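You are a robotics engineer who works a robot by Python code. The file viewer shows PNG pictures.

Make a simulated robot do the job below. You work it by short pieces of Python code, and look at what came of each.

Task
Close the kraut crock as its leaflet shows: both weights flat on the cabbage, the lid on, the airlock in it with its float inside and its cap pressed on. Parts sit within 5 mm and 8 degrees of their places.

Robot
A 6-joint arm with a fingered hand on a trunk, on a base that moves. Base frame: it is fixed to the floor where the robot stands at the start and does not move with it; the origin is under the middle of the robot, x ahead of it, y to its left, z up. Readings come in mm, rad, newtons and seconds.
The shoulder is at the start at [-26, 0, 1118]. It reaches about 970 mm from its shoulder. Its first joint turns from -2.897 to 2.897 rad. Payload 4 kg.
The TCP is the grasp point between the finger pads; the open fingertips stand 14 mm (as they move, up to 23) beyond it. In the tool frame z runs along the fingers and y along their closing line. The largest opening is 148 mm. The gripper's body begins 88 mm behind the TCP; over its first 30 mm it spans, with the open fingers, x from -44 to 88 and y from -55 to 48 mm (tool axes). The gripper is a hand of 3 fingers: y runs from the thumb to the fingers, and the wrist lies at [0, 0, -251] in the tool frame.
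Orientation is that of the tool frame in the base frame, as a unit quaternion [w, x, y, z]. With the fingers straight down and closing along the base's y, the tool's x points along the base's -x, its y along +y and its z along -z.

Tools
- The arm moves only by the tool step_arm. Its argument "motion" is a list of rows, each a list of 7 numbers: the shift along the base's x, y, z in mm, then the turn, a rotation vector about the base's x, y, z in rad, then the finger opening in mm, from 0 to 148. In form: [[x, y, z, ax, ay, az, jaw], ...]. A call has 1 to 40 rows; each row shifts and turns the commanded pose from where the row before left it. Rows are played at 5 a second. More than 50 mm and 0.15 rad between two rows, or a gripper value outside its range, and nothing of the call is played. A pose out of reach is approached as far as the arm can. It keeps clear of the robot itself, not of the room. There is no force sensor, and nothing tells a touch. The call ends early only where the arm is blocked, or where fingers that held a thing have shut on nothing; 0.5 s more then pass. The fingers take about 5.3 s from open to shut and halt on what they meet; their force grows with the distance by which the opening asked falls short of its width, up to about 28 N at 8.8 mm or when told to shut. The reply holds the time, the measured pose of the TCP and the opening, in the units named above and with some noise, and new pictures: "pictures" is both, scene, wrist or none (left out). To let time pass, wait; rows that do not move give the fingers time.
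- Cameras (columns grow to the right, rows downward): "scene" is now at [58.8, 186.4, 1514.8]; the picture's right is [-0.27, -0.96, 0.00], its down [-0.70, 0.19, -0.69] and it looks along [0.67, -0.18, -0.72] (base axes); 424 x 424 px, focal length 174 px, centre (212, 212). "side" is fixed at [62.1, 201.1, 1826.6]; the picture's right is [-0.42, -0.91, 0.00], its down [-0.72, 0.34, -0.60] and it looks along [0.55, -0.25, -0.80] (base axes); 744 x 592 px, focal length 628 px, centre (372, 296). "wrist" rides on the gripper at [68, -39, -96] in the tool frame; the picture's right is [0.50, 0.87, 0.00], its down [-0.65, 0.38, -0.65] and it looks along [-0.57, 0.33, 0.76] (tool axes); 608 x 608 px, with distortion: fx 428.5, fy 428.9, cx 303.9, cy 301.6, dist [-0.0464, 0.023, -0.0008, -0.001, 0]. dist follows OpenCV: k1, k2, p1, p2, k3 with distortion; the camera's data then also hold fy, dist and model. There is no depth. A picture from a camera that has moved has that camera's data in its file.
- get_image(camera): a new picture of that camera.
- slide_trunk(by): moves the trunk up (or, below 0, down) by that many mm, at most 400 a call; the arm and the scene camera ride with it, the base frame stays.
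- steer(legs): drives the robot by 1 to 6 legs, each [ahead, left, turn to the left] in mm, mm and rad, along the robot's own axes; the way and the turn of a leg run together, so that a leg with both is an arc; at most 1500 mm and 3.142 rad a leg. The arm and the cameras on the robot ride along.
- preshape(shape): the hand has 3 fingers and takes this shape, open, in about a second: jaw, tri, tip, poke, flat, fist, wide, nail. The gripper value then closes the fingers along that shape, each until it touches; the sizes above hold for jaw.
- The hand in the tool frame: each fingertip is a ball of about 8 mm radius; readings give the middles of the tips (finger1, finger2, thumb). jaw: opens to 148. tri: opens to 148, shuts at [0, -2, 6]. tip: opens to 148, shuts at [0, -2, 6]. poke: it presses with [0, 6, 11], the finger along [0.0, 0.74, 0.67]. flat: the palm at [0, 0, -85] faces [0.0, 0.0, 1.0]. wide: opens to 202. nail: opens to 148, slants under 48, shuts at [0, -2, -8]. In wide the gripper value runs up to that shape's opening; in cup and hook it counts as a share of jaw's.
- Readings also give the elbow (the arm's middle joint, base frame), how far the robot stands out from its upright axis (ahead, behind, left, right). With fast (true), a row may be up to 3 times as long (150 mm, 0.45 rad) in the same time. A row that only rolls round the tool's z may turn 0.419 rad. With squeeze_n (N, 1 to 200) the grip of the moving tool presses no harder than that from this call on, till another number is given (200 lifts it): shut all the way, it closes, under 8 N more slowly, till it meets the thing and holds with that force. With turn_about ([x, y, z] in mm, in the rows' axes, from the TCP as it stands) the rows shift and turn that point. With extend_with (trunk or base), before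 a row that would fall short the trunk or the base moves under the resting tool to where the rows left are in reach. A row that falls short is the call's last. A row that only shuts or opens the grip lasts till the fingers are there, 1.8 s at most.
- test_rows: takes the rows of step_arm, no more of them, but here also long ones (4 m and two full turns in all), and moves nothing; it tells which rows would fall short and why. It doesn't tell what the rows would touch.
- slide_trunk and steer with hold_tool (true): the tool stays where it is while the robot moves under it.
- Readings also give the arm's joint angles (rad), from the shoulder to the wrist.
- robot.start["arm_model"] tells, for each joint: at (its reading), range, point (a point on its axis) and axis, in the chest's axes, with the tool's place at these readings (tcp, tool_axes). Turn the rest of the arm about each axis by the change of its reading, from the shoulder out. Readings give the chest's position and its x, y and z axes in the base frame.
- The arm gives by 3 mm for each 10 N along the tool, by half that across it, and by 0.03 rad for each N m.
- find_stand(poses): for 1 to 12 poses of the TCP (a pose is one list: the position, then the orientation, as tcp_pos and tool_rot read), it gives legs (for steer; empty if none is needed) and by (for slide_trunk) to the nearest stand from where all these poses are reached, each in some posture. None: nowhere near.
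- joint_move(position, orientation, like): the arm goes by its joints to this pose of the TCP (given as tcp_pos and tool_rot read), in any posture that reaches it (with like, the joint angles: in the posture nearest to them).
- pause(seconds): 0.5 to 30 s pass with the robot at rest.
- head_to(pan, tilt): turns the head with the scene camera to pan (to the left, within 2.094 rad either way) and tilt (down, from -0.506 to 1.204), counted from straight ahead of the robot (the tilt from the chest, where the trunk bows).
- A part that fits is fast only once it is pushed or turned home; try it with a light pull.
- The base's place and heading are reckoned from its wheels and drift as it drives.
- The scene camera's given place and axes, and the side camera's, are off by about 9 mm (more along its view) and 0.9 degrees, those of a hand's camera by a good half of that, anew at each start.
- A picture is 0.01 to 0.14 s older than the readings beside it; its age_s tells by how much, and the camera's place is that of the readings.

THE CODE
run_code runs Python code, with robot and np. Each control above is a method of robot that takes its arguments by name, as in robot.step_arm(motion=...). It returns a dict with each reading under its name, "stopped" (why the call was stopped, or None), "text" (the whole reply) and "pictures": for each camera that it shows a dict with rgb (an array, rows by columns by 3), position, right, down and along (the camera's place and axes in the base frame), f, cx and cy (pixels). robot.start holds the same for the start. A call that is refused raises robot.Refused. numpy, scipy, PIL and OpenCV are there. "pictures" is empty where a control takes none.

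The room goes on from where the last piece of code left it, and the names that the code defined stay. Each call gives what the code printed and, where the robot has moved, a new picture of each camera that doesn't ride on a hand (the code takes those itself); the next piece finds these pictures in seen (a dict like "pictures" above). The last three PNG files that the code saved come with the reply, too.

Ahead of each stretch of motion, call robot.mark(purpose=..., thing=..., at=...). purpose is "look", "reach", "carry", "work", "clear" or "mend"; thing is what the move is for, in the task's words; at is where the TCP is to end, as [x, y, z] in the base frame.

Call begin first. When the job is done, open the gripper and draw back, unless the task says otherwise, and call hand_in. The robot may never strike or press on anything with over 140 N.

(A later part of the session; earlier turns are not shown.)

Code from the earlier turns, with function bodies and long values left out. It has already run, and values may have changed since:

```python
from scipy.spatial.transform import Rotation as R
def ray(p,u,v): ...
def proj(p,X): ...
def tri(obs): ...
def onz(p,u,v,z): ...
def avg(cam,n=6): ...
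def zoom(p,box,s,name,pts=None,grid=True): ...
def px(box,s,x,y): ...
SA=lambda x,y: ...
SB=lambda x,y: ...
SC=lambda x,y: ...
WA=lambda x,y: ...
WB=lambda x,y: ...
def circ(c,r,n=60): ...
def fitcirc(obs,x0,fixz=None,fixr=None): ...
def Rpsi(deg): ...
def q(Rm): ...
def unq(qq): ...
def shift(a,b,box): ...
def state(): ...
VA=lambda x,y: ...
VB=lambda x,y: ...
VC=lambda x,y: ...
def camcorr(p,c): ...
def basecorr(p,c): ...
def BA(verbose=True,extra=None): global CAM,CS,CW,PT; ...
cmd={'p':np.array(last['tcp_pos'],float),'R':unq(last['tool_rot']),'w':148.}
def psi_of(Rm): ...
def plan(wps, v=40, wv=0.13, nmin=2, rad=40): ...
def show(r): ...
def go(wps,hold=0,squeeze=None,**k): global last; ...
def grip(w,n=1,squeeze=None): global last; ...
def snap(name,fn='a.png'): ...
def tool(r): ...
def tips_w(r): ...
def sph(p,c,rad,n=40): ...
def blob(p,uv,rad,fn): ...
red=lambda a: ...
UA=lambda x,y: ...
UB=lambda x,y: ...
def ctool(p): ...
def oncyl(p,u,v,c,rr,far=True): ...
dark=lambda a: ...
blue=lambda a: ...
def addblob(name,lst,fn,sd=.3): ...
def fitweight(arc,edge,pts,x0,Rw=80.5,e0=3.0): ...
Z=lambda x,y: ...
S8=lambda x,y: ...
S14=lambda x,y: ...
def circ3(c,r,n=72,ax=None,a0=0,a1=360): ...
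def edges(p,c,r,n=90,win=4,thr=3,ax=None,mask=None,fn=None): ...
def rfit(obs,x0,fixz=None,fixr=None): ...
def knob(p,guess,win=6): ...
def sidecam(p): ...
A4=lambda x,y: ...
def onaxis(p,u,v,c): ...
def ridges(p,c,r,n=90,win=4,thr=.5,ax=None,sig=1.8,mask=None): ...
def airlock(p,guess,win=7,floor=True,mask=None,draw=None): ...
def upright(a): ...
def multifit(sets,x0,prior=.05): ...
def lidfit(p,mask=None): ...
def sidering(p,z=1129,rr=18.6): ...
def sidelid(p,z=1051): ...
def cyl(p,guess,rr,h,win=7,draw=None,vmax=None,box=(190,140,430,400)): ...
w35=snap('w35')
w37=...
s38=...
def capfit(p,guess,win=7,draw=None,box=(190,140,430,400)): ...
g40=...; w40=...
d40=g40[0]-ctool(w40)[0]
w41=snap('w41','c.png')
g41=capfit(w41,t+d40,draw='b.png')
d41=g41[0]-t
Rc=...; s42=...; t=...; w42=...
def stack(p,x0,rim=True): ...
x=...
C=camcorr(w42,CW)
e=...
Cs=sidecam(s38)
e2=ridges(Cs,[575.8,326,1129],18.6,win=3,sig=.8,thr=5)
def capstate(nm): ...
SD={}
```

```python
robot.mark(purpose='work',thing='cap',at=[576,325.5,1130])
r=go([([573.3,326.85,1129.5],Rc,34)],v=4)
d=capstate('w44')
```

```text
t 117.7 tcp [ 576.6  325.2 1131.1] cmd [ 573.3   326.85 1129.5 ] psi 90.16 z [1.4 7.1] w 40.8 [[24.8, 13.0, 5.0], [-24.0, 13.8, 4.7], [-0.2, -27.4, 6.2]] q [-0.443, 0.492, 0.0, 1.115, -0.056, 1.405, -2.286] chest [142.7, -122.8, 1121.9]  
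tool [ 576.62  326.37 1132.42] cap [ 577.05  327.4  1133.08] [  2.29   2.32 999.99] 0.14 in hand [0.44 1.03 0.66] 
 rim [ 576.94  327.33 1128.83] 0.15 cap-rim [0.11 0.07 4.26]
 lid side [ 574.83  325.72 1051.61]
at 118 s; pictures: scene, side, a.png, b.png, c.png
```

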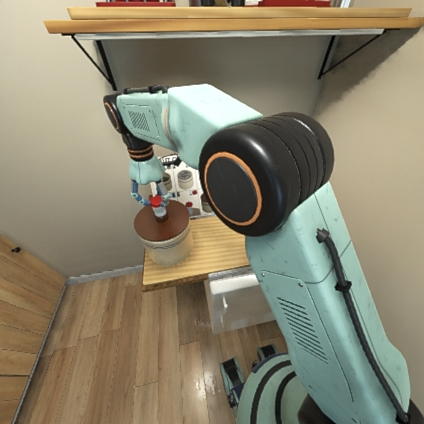

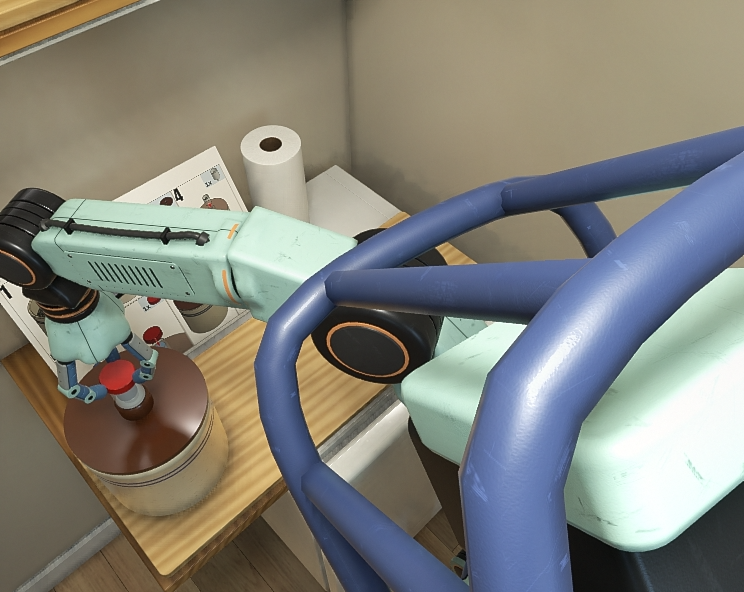

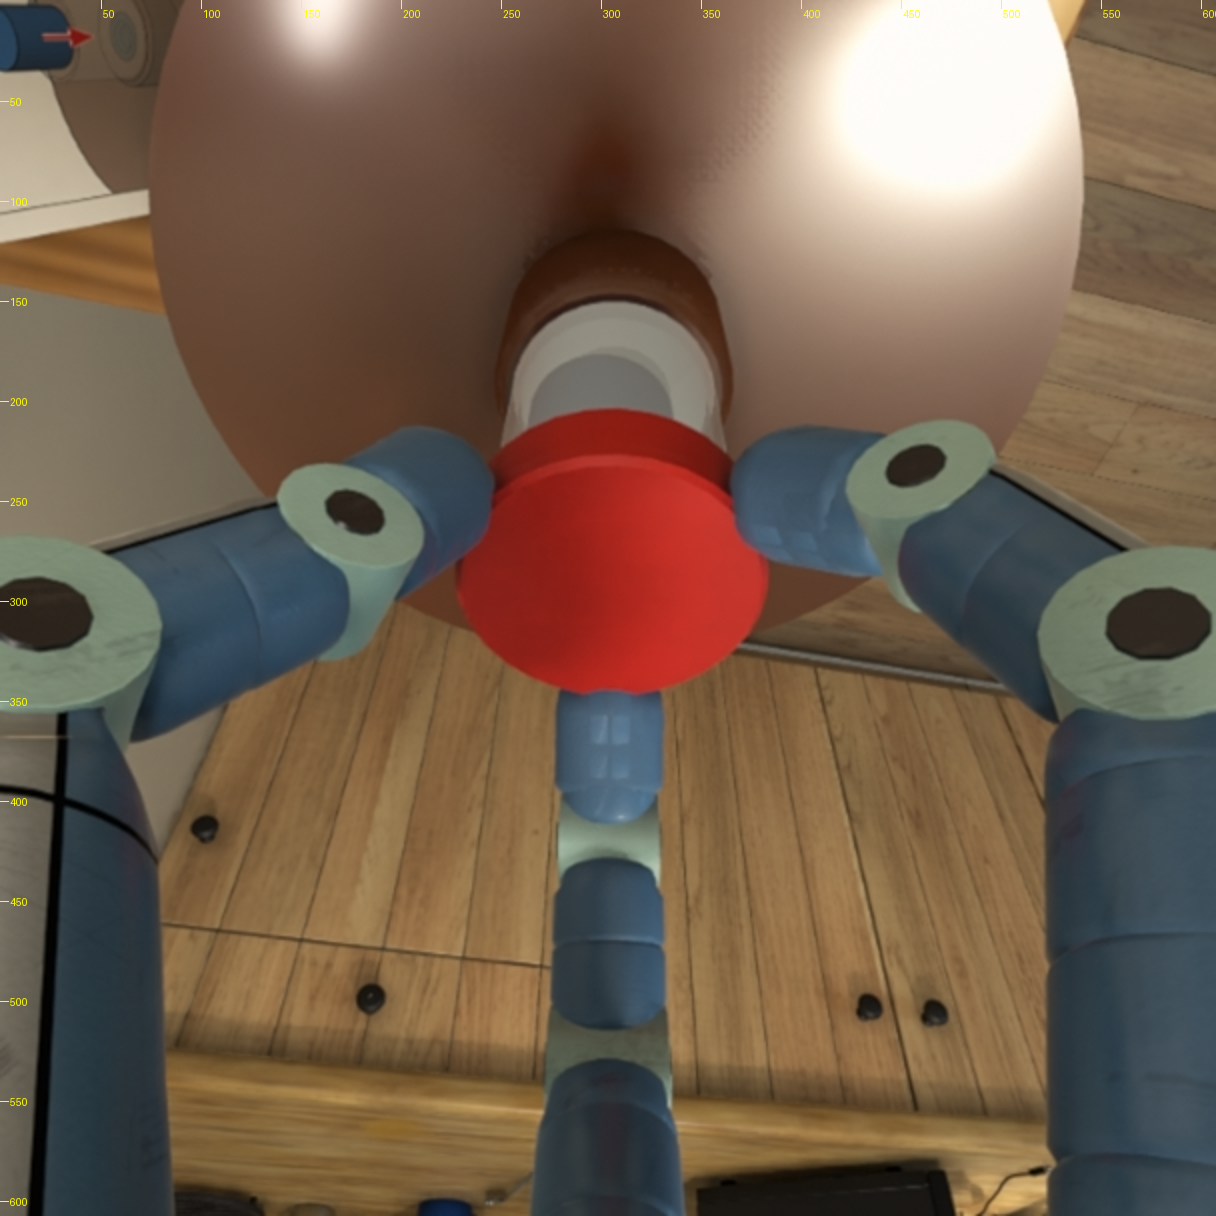

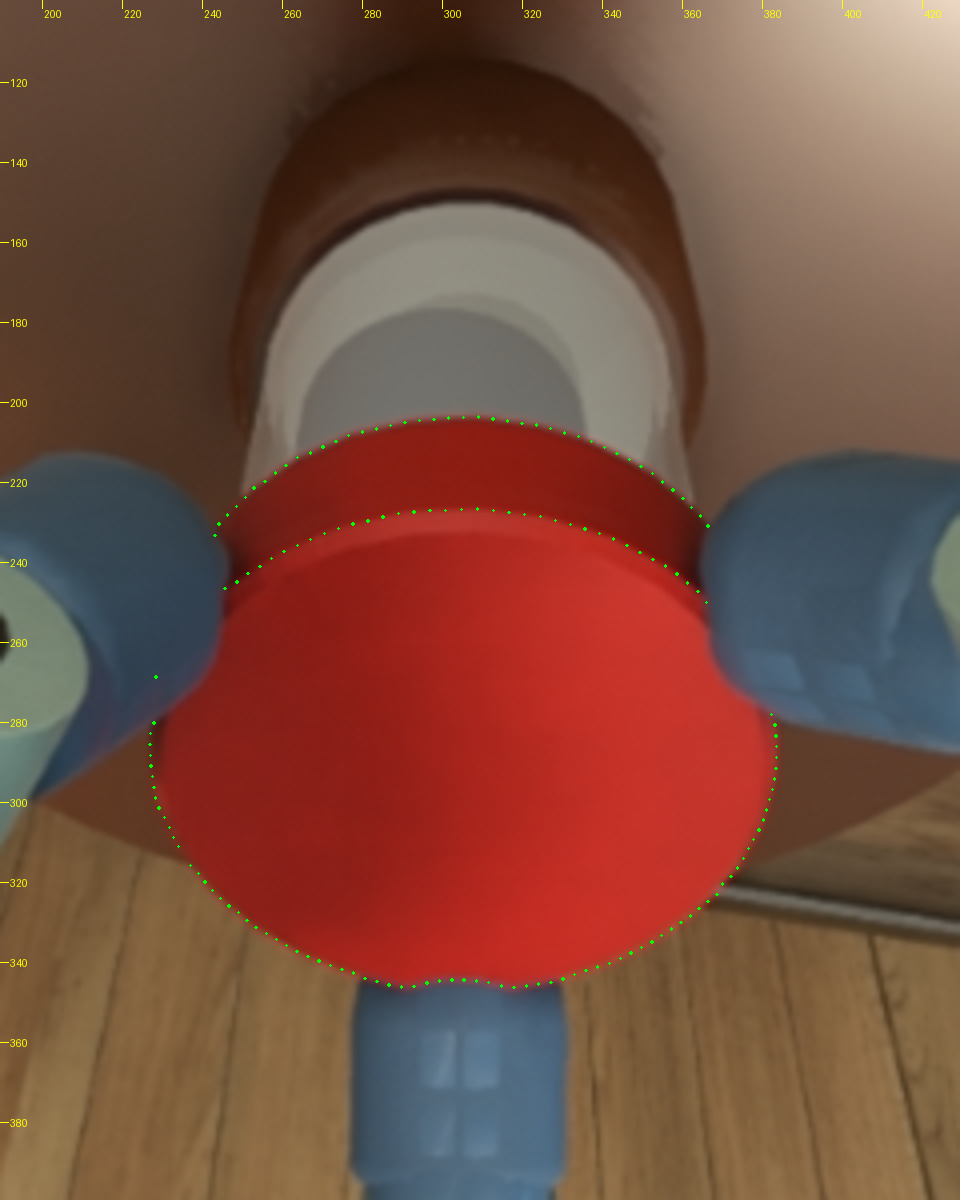

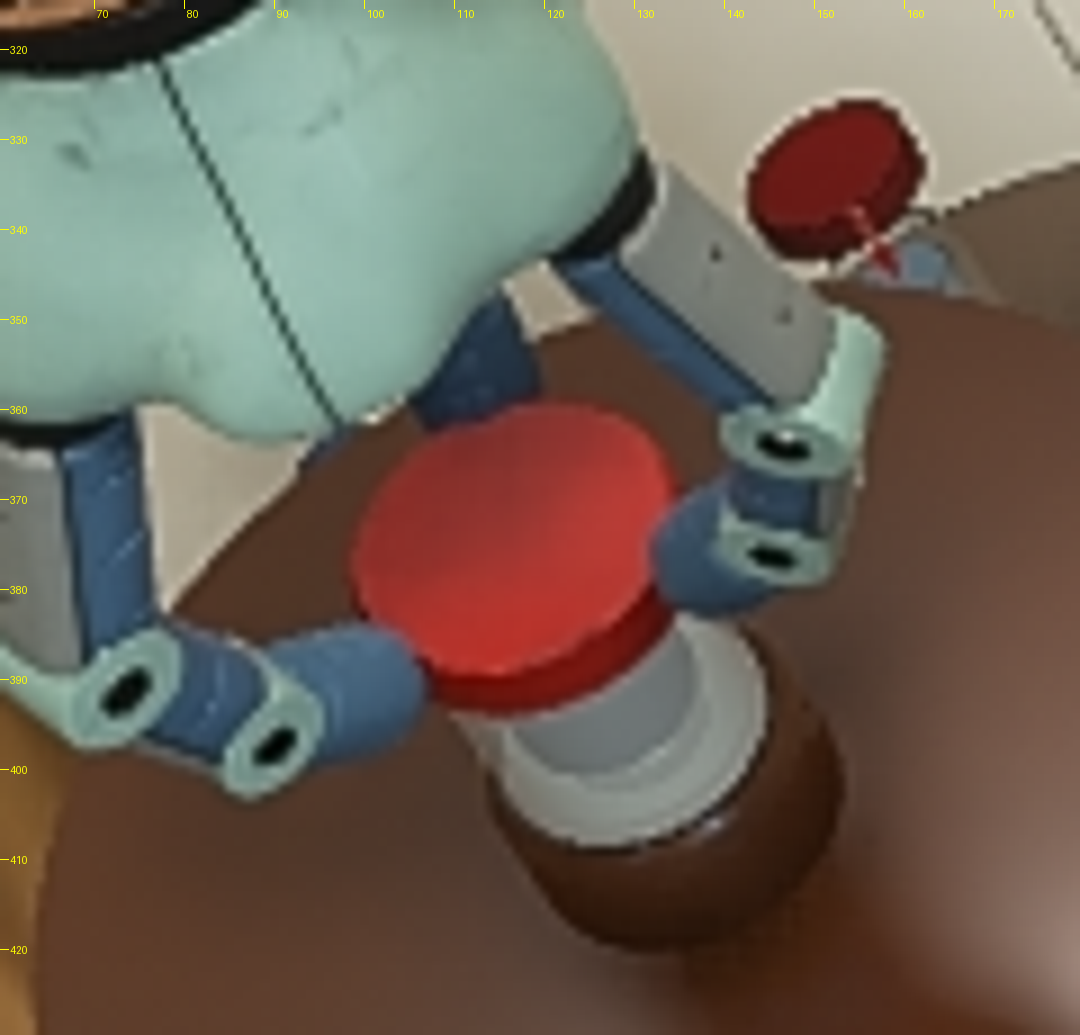

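```python
r=go([([573.3,326.85,1121.5],Rc,30)],v=3,hold=2,squeeze=22)
d=capstate('w45')
```

```text
t 119.2 tcp [ 575.7  325.5 1129.2] cmd [ 573.3   326.85 1121.5 ] psi 90.00 z [ 8.5 11.3] w 41.9 [[22.8, 13.1, 5.5], [-23.8, 12.5, 4.3], [-0.5, -26.4, 4.5]] q [-0.443, 0.487, 0.0, 1.133, -0.058, 1.384, -2.286] chest [141.1, -124.0, 1121.5]  
tool [ 577.04  325.64 1130.55] cap [ 577.3   326.77 1133.08] [   1.19    2.1  1000.  ] 0.15 in hand [0.27 1.13 2.53] 
 rim [ 577.38  326.76 1129.9 ] 0.14 cap-rim [-0.08  0.01  3.18]
 lid side [ 574.83  325.75 1051.55]
at 119 s; pictures: scene, side, a.png, b.png, c.png
```

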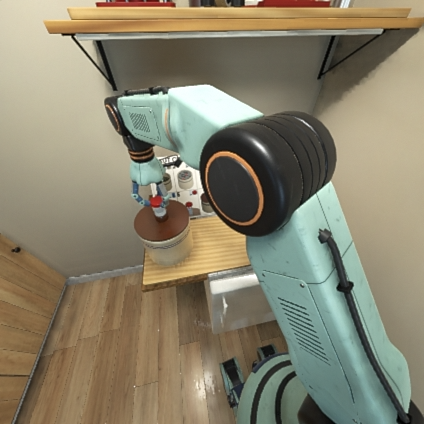

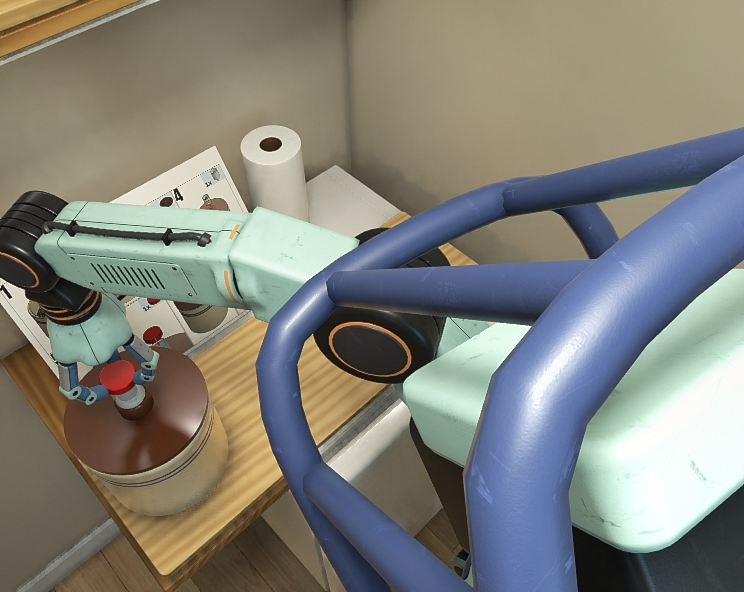

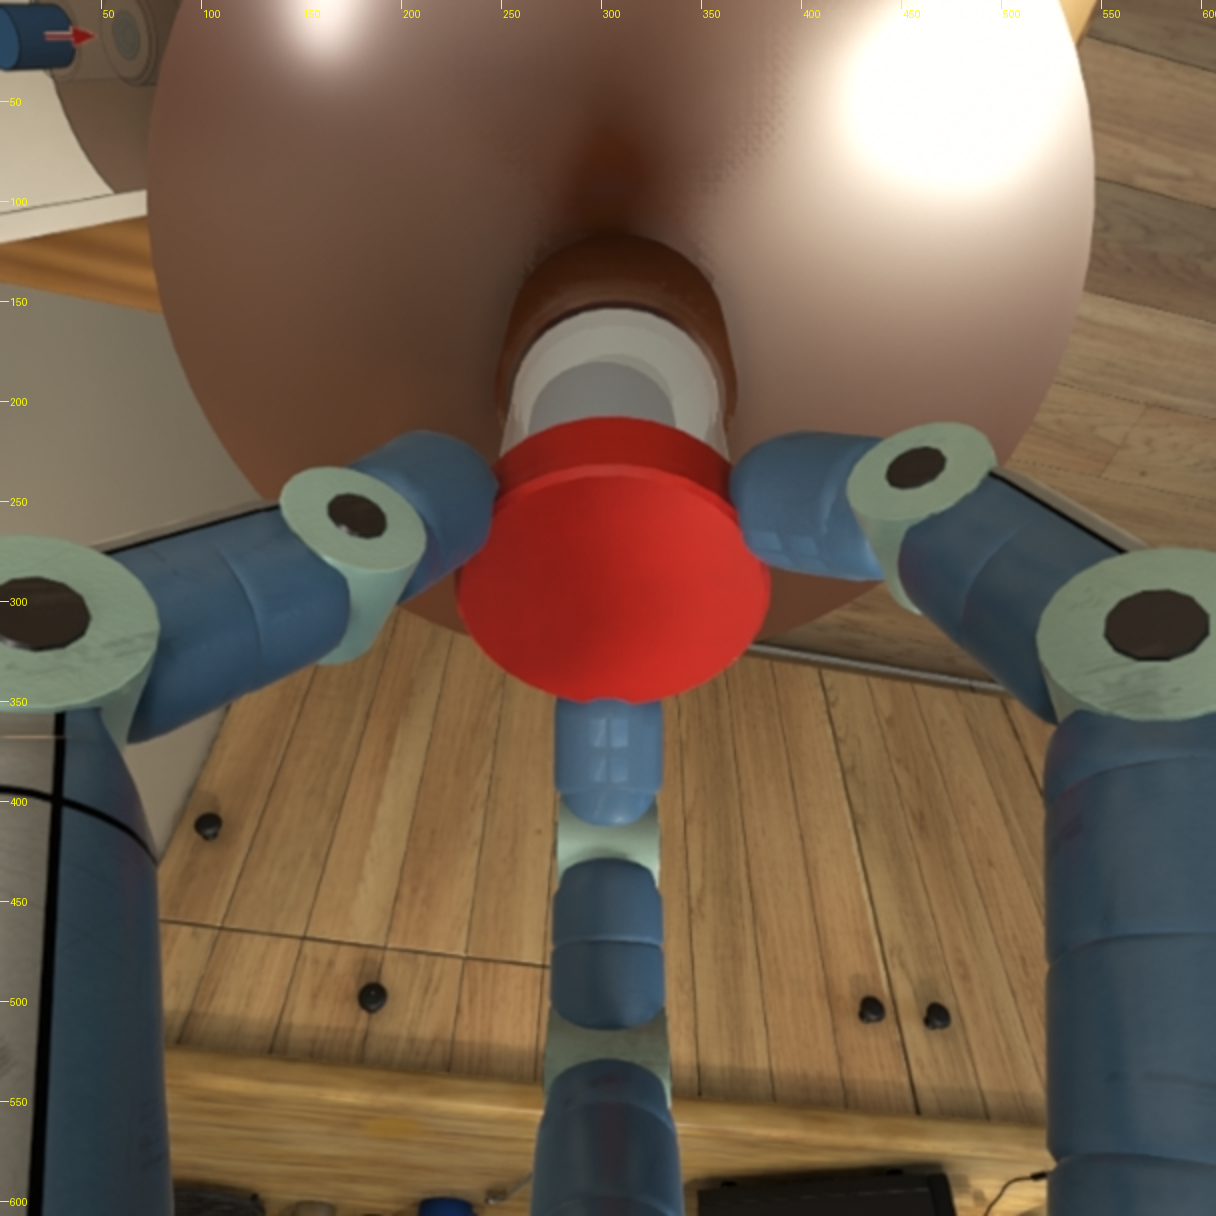

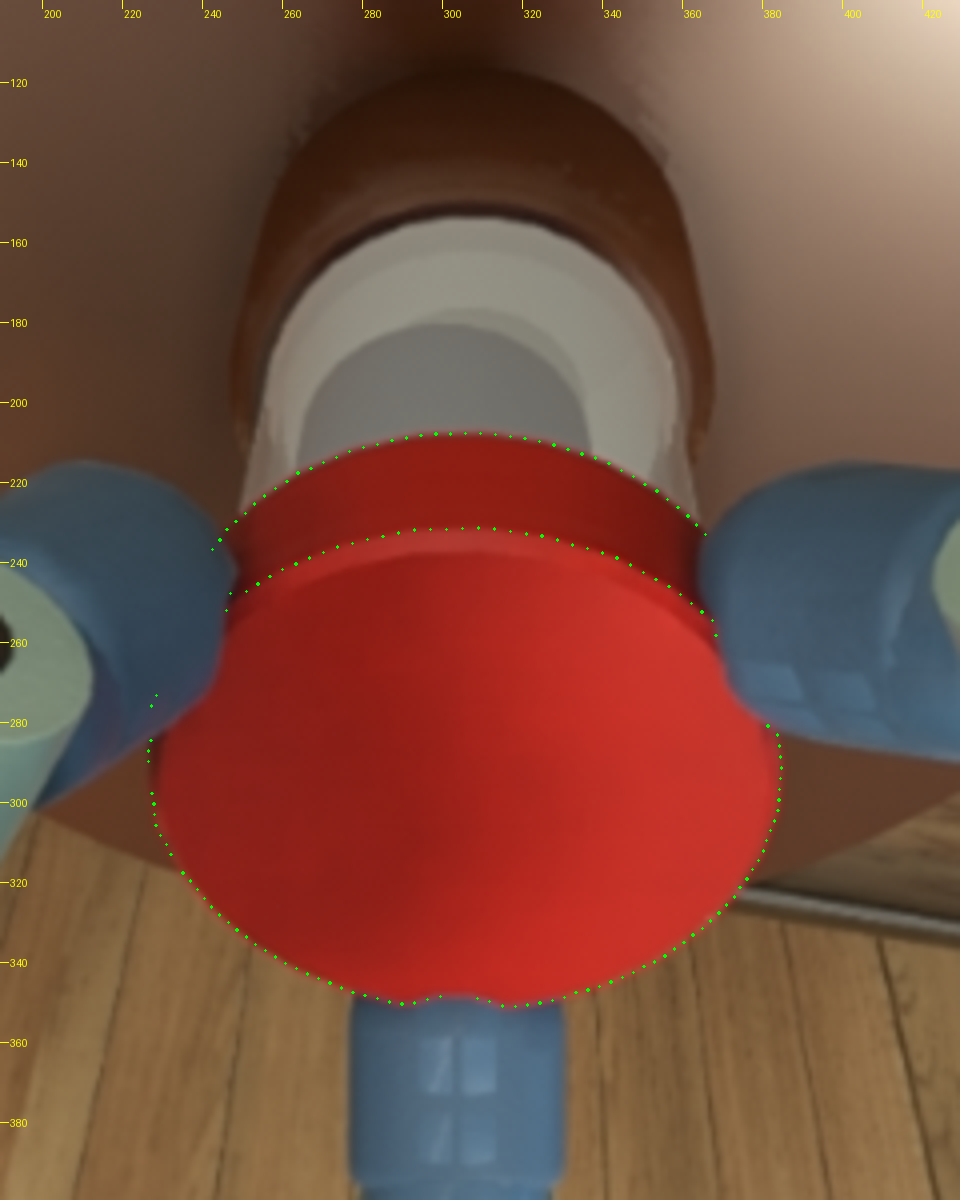

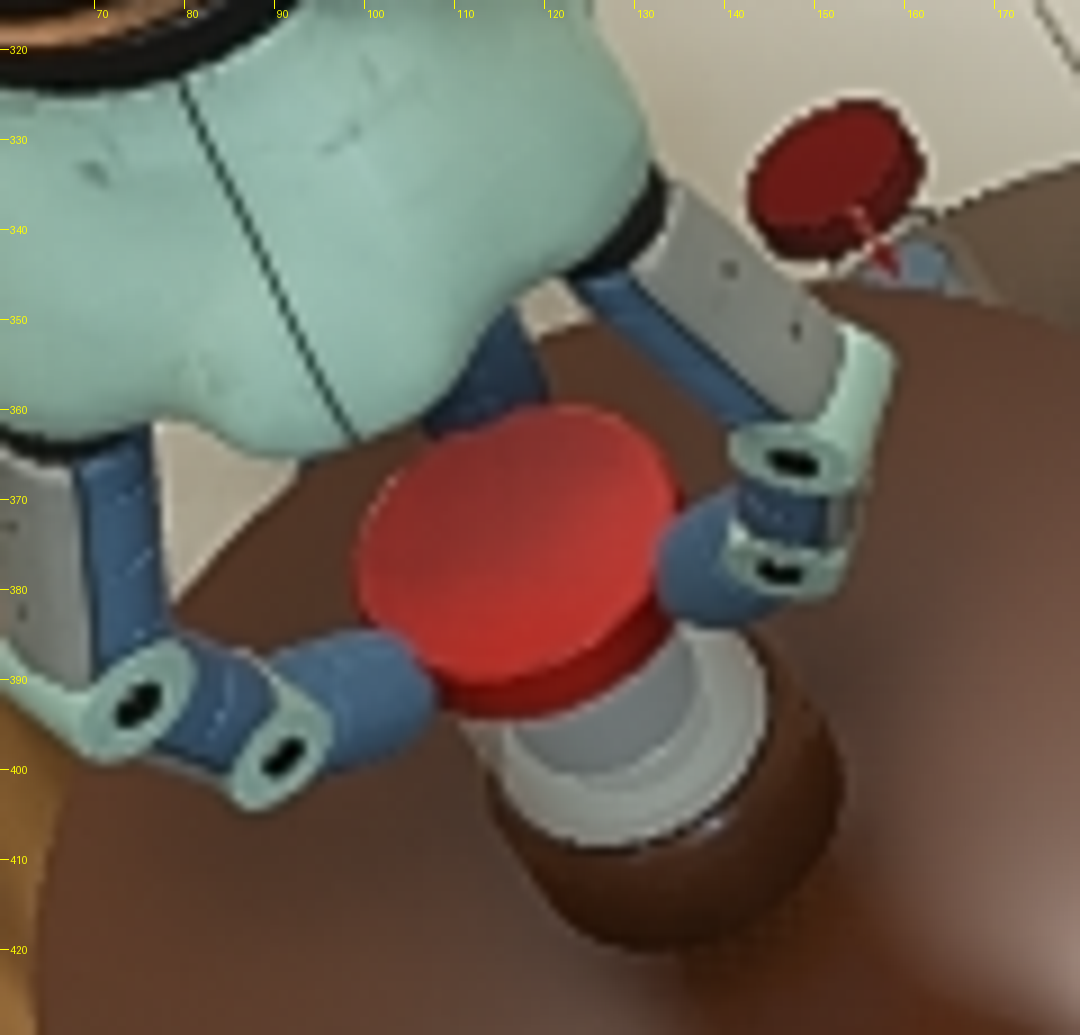

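```python
r=go([([573.2,326.9,1133.3],Rc,30)],v=5)
d=capstate('w46')
```

```text
t 120.7 tcp [ 576.5  327.2 1133.9] cmd [ 573.2  326.9 1133.3] psi 90.00 z [2.8 8.5] w 41.4 [[22.8, 13.1, 5.5], [-23.8, 12.5, 4.3], [-0.5, -26.4, 4.5]] q [-0.443, 0.489, 0.0, 1.112, -0.058, 1.407, -2.286] chest [141.6, -123.5, 1121.5]  
tool [ 576.28  325.64 1134.83] cap [ 576.53  326.59 1135.91] [ -1.07  -6.57 999.98] 0.13 in hand [0.25 0.95 1.07] 
 rim [ 576.47  326.47 1128.65] 0.14 cap-rim [0.05 0.12 7.26]
 lid side [ 574.83  325.73 1051.58]
at 121 s; pictures: scene, side, a.png, b.png, c.png
```

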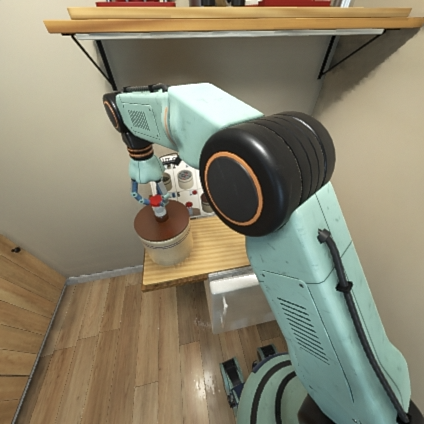

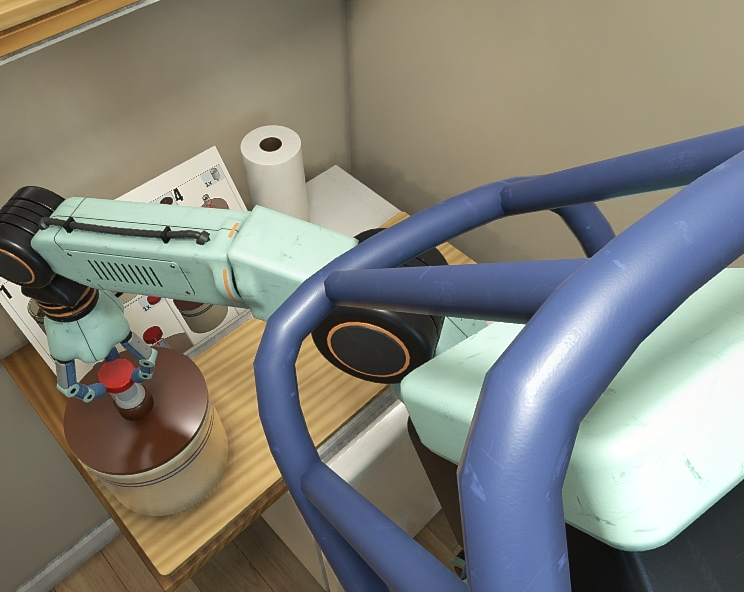

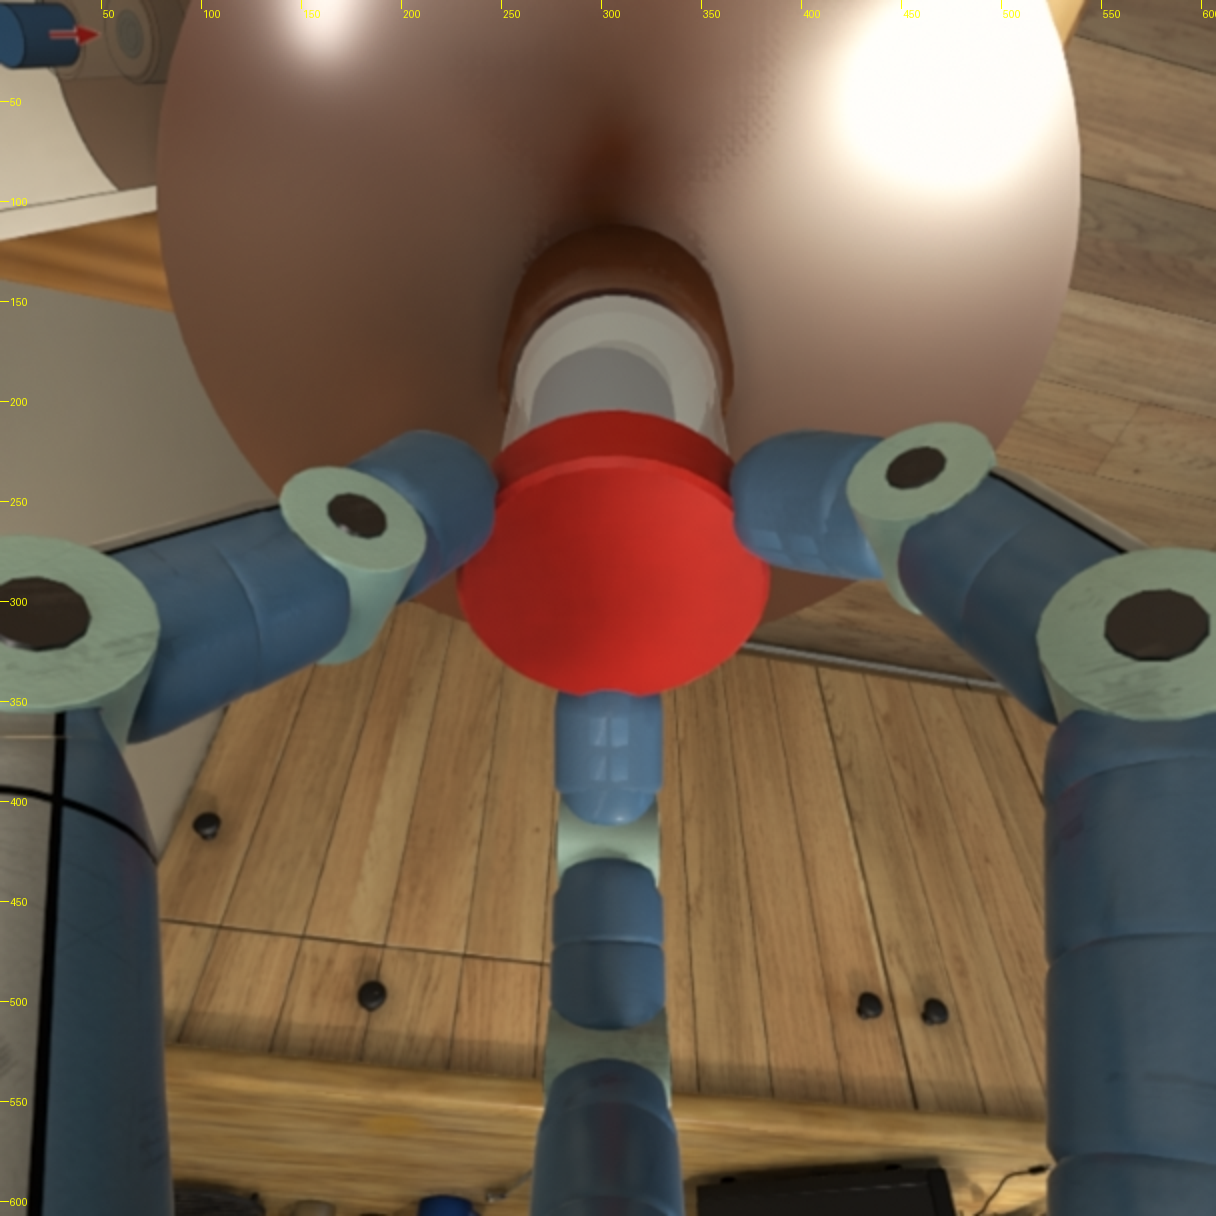

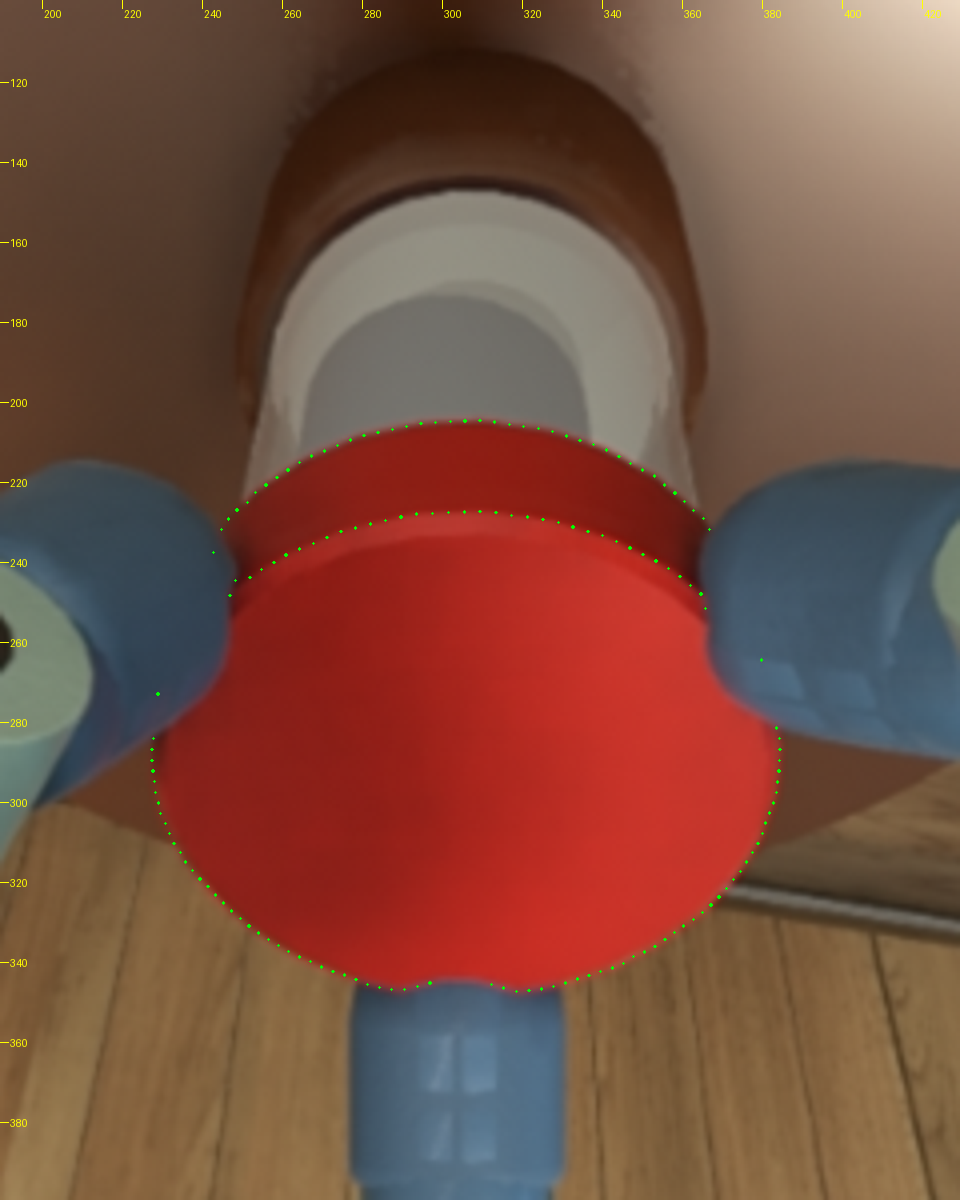

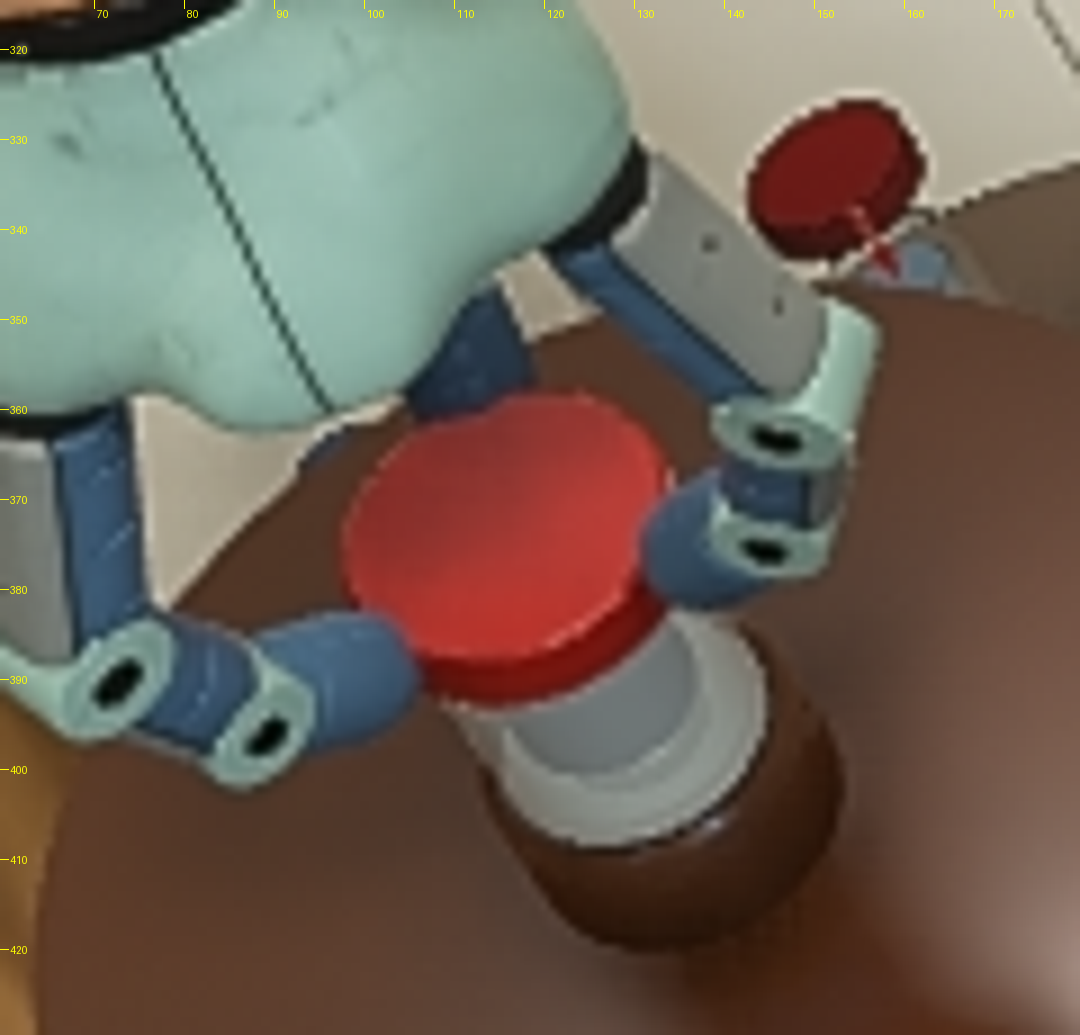

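```python
robot.mark(purpose='mend',thing='cap',at=[576,325.5,1147])
r=go([([573.3,326.85,1146],Rc,30)],v=7)
d=capstate('w47')
if np.linalg.norm(d[:2])<1.0:
    robot.mark(purpose='work',thing='cap',at=[576,325.5,1128])
    xy=cmd['p'][:2]-.5*d[:2]
    r=go([([*xy,1141],Rc,30),([*xy,1129.5],Rc,30)],v=5,rad=2)
    d=capstate('w48')
    if d[2]<6:
        r=go([([*xy,1115.5],Rc,30)],v=4,hold=2,squeeze=28)
        d=capstate('w49')
```

```text
t 121.9 tcp [ 576.2  326.1 1147.9] cmd [ 573.3   326.85 1146.  ] psi 90.00 z [2.8 8.5] w 41.4 [[22.8, 13.1, 5.5], [-23.8, 12.5, 4.3], [-0.5, -26.4, 4.5]] q [-0.445, 0.487, 0.0, 1.077, -0.058, 1.442, -2.288] chest [141.6, -123.5, 1121.5]  
tool [ 575.72  325.63 1147.96] cap [ 575.92  326.66 1148.92] [  1.8   -7.71 999.97] 0.14 in hand [0.2  1.03 0.95] 
 rim [ 575.85  326.53 1129.47] 0.13 cap-rim [ 0.07  0.14 19.44]
 lid side [ 574.83  325.72 1051.67]
t 123.3 tcp [ 575.8  325.5 1132.3] cmd [ 573.27  326.78 1129.5 ] psi 89.84 z [1.4 7.1] w 41.4 [[22.8, 13.1, 5.5], [-23.6, 14.6, 5.5], [-0.5, -26.4, 4.5]] q [-0.443, 0.49, 0.0, 1.119, -0.058, 1.4, -2.286] chest [141.5, -123.6, 1121.5]  
tool [ 576.64  325.9  1132.23] cap [ 576.84  326.89 1133.44] [   0.57   -2.31 1000.  ] 0.14 in hand [0.2  0.99 1.22] 
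 rim [ 576.89  326.88 1129.05] 0.13 cap-rim [-0.05  0.01  4.39]
 lid side [ 574.83  325.72 1051.64]
t 125.0 tcp [ 575.6  326.8 1126.8] cmd [ 573.27  326.78 1115.5 ] psi 90.16 z [ 9.9 12.7] w 42.2 [[23.2, 13.0, 3.8], [-23.4, 12.9, 3.7], [0.6, -26.4, 5.0]] q [-0.443, 0.487, 0.0, 1.14, -0.059, 1.374, -2.286] chest [140.7, -124.4, 1121.5]  
tool [ 576.96  324.84 1127.96] cap [ 577.28  325.94 1132.84] [   1.51   -1.24 1000.  ] 0.22 in hand [0.32 1.1  4.88] 
 rim [ 577.35  325.96 1129.64] 0.14 cap-rim [-0.07 -0.02  3.2 ]
 lid side [ 574.83  325.73 1051.57]
at 125 s; pictures: scene, side, a.png, b.png, c.png
```

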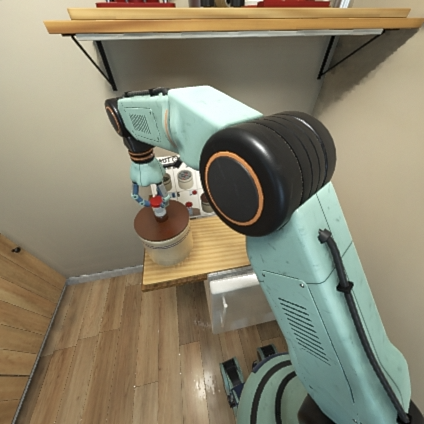

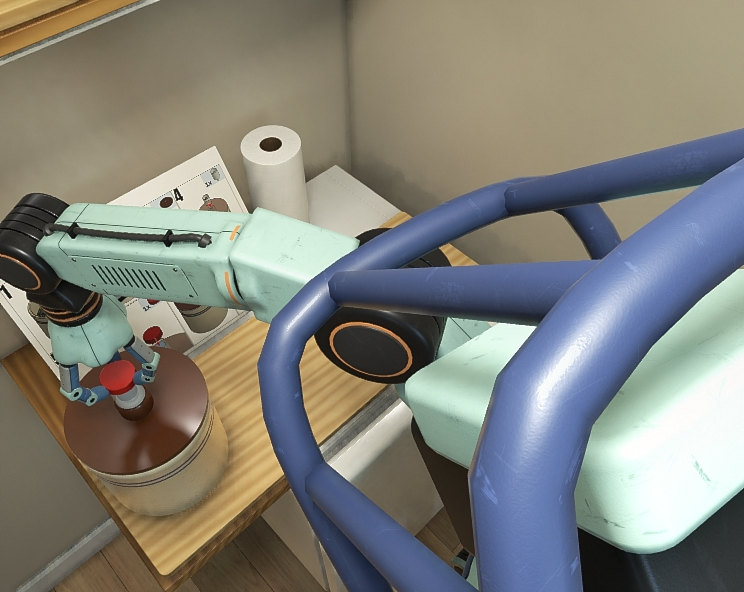

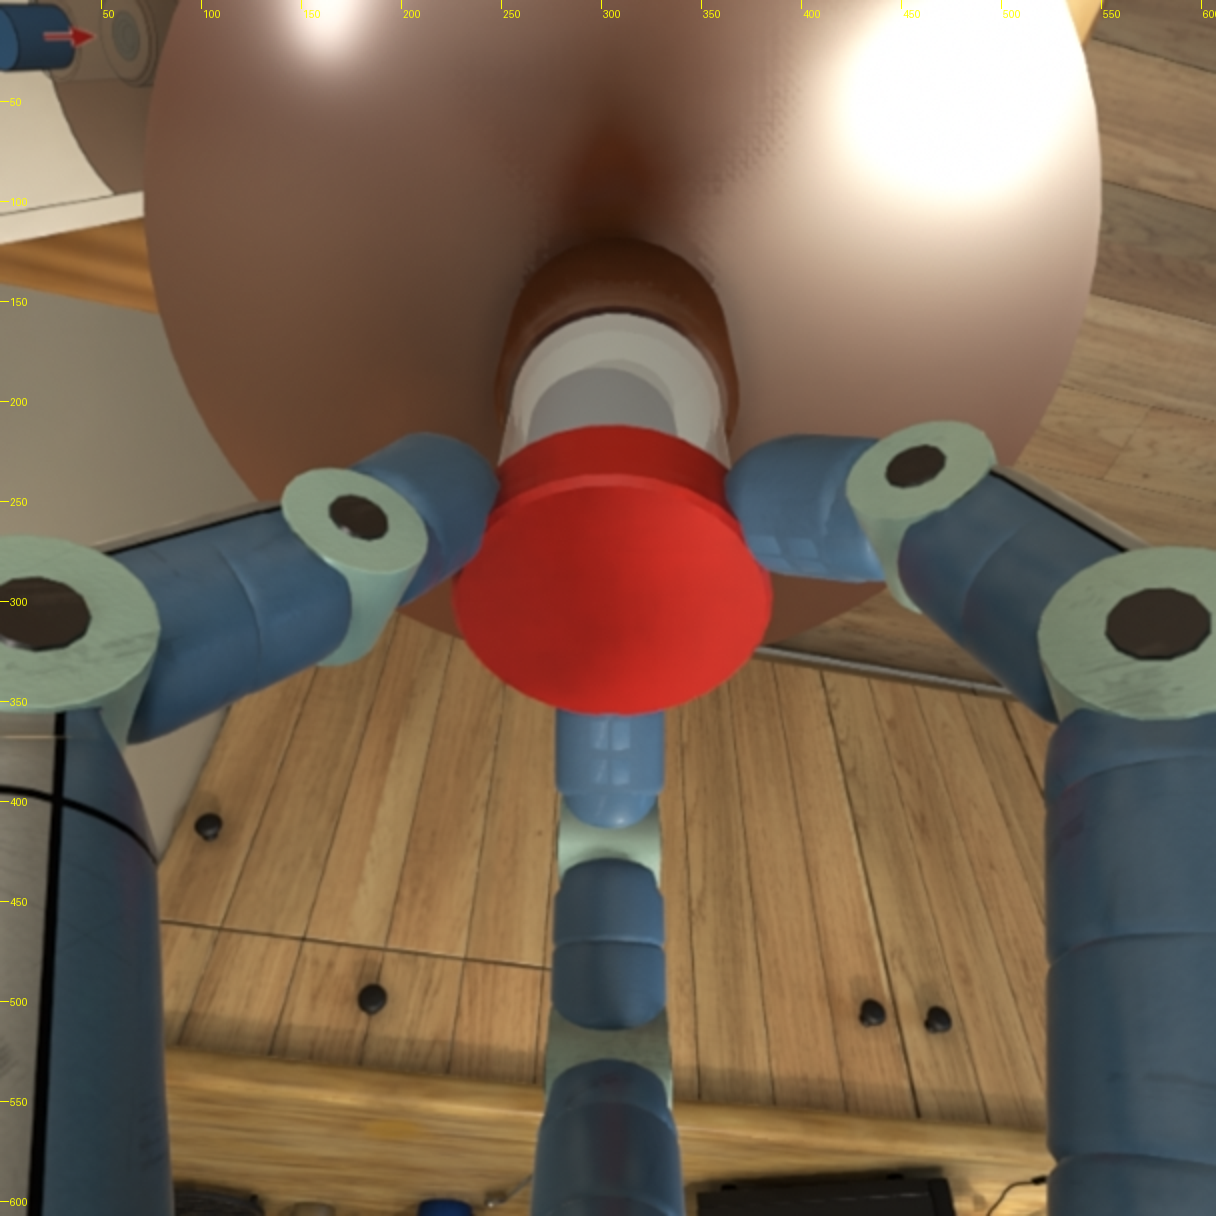

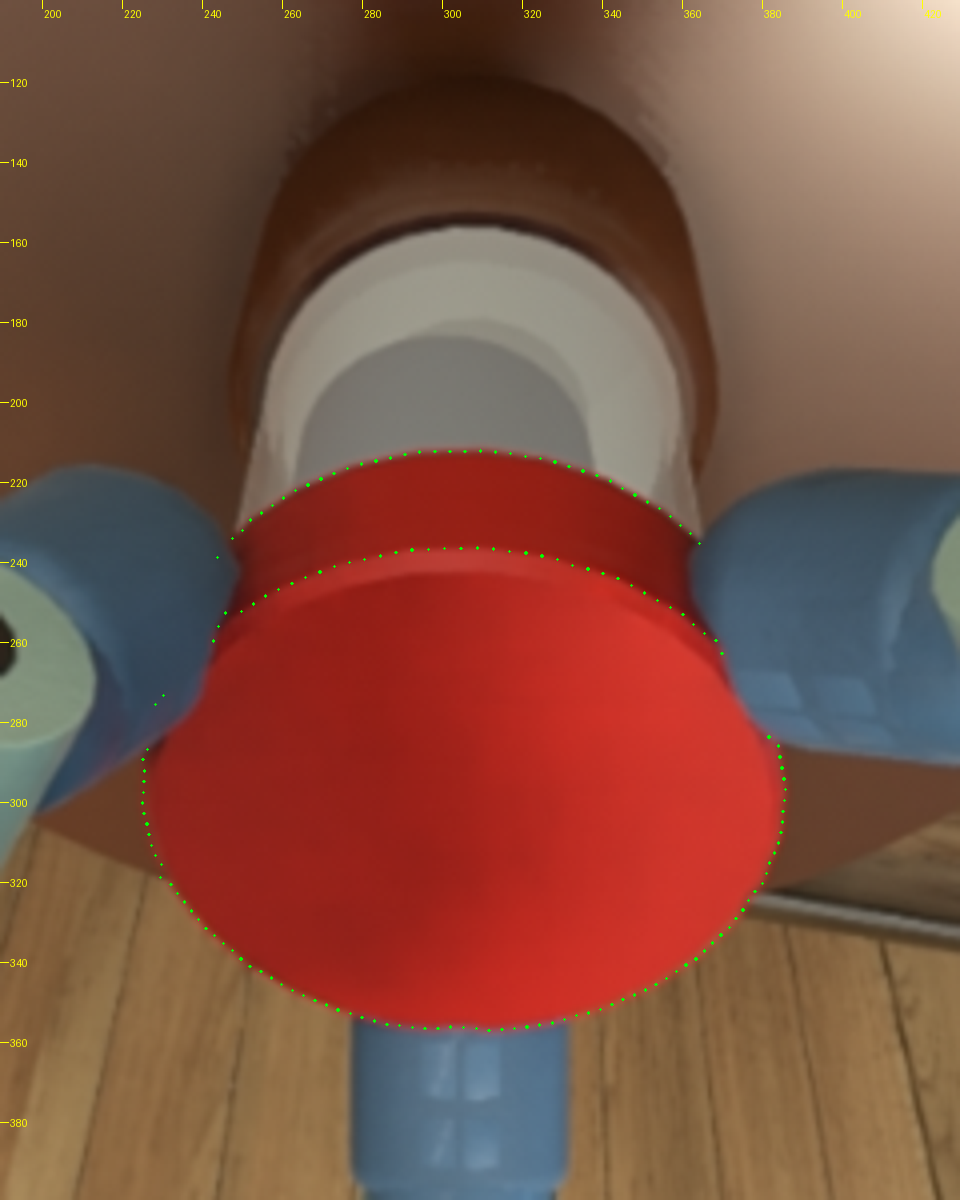

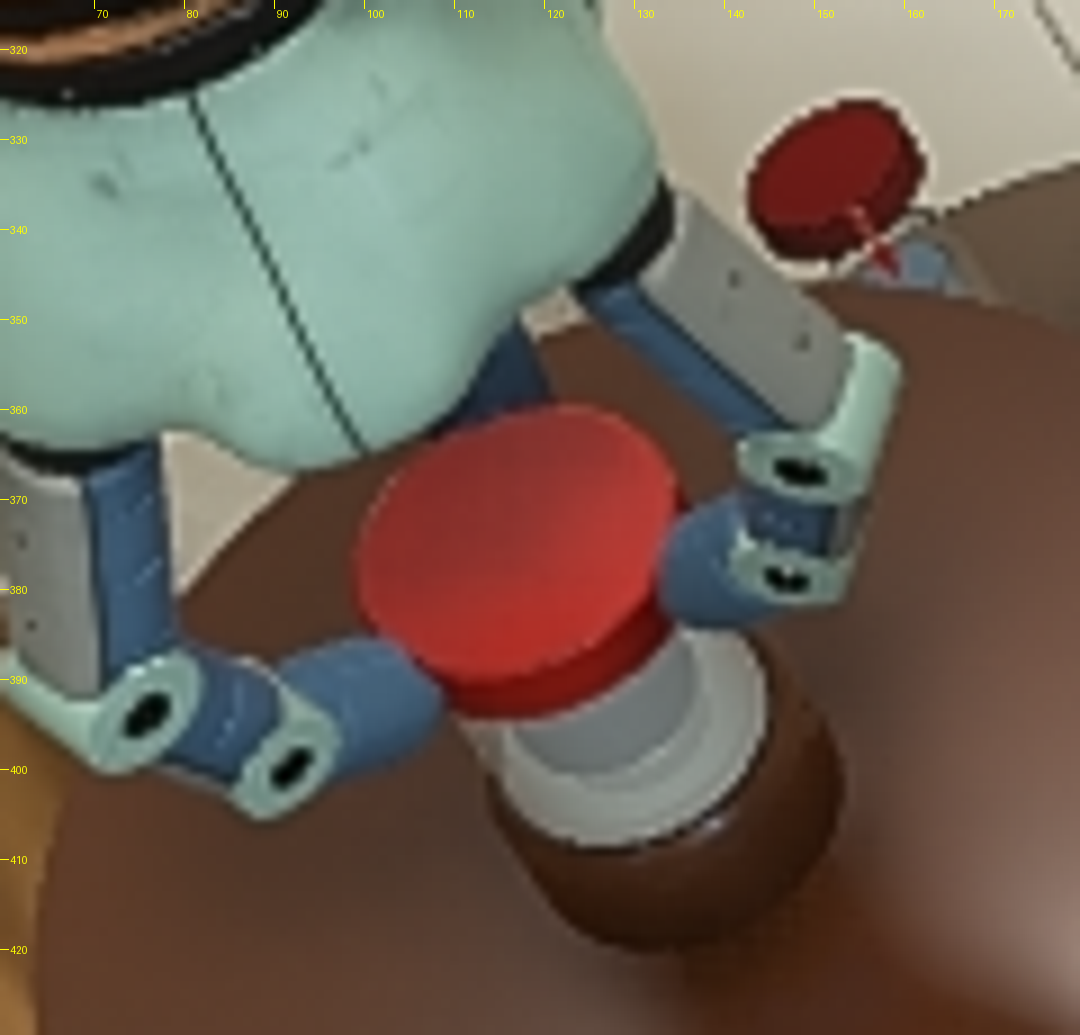

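```python
r=go([([*xy,1127.7],Rc,30)],v=4)
d=capstate('w50')
print(shift(SD['w49'],SD['w50'],(96,356,140,398)),shift(SD['w49'],SD['w48'],(96,356,140,398)))
def redc(p):
    a=p['rgb'][386:400,110:126].astype(float);m=np.clip((a[...,0]-a[...,1])/(a[...,0]+a[...,1]+1)/.55,0,1);return round(m.sum()/16,2)
print({k:redc(v) for k,v in SD.items()})
```

```text
t 126.4 tcp [ 577.   326.  1128.6] cmd [ 573.27  326.78 1127.7 ] psi 90.00 z [4.2 9.9] w 42.2 [[22.9, 13.7, 5.1], [-24.3, 12.2, 4.8], [0.6, -26.4, 5.0]] q [-0.443, 0.489, 0.0, 1.127, -0.058, 1.391, -2.286] chest [141.6, -123.6, 1121.4]  
tool [ 575.92  325.15 1129.52] cap [ 576.05  326.45 1131.86] [  2.69   2.49 999.99] 0.15 in hand [0.13 1.3  2.33] 
 rim [ 576.05  326.41 1128.64] 0.16 cap-rim [-0.    0.04  3.22]
 lid side [ 574.83  325.72 1051.65]
[0.36 0.37] [0.4  0.26]
{'w43': np.float64(3.83), 'w44': np.float64(8.22), 'w45': np.float64(8.81), 'w46': np.float64(7.1), 'w47': np.float64(1.76), 'w48': np.float64(8.3), 'w49': np.float64(8.79), 'w50': np.float64(8.76)}
at 126 s; pictures: scene, side, a.png, b.png, c.png
```

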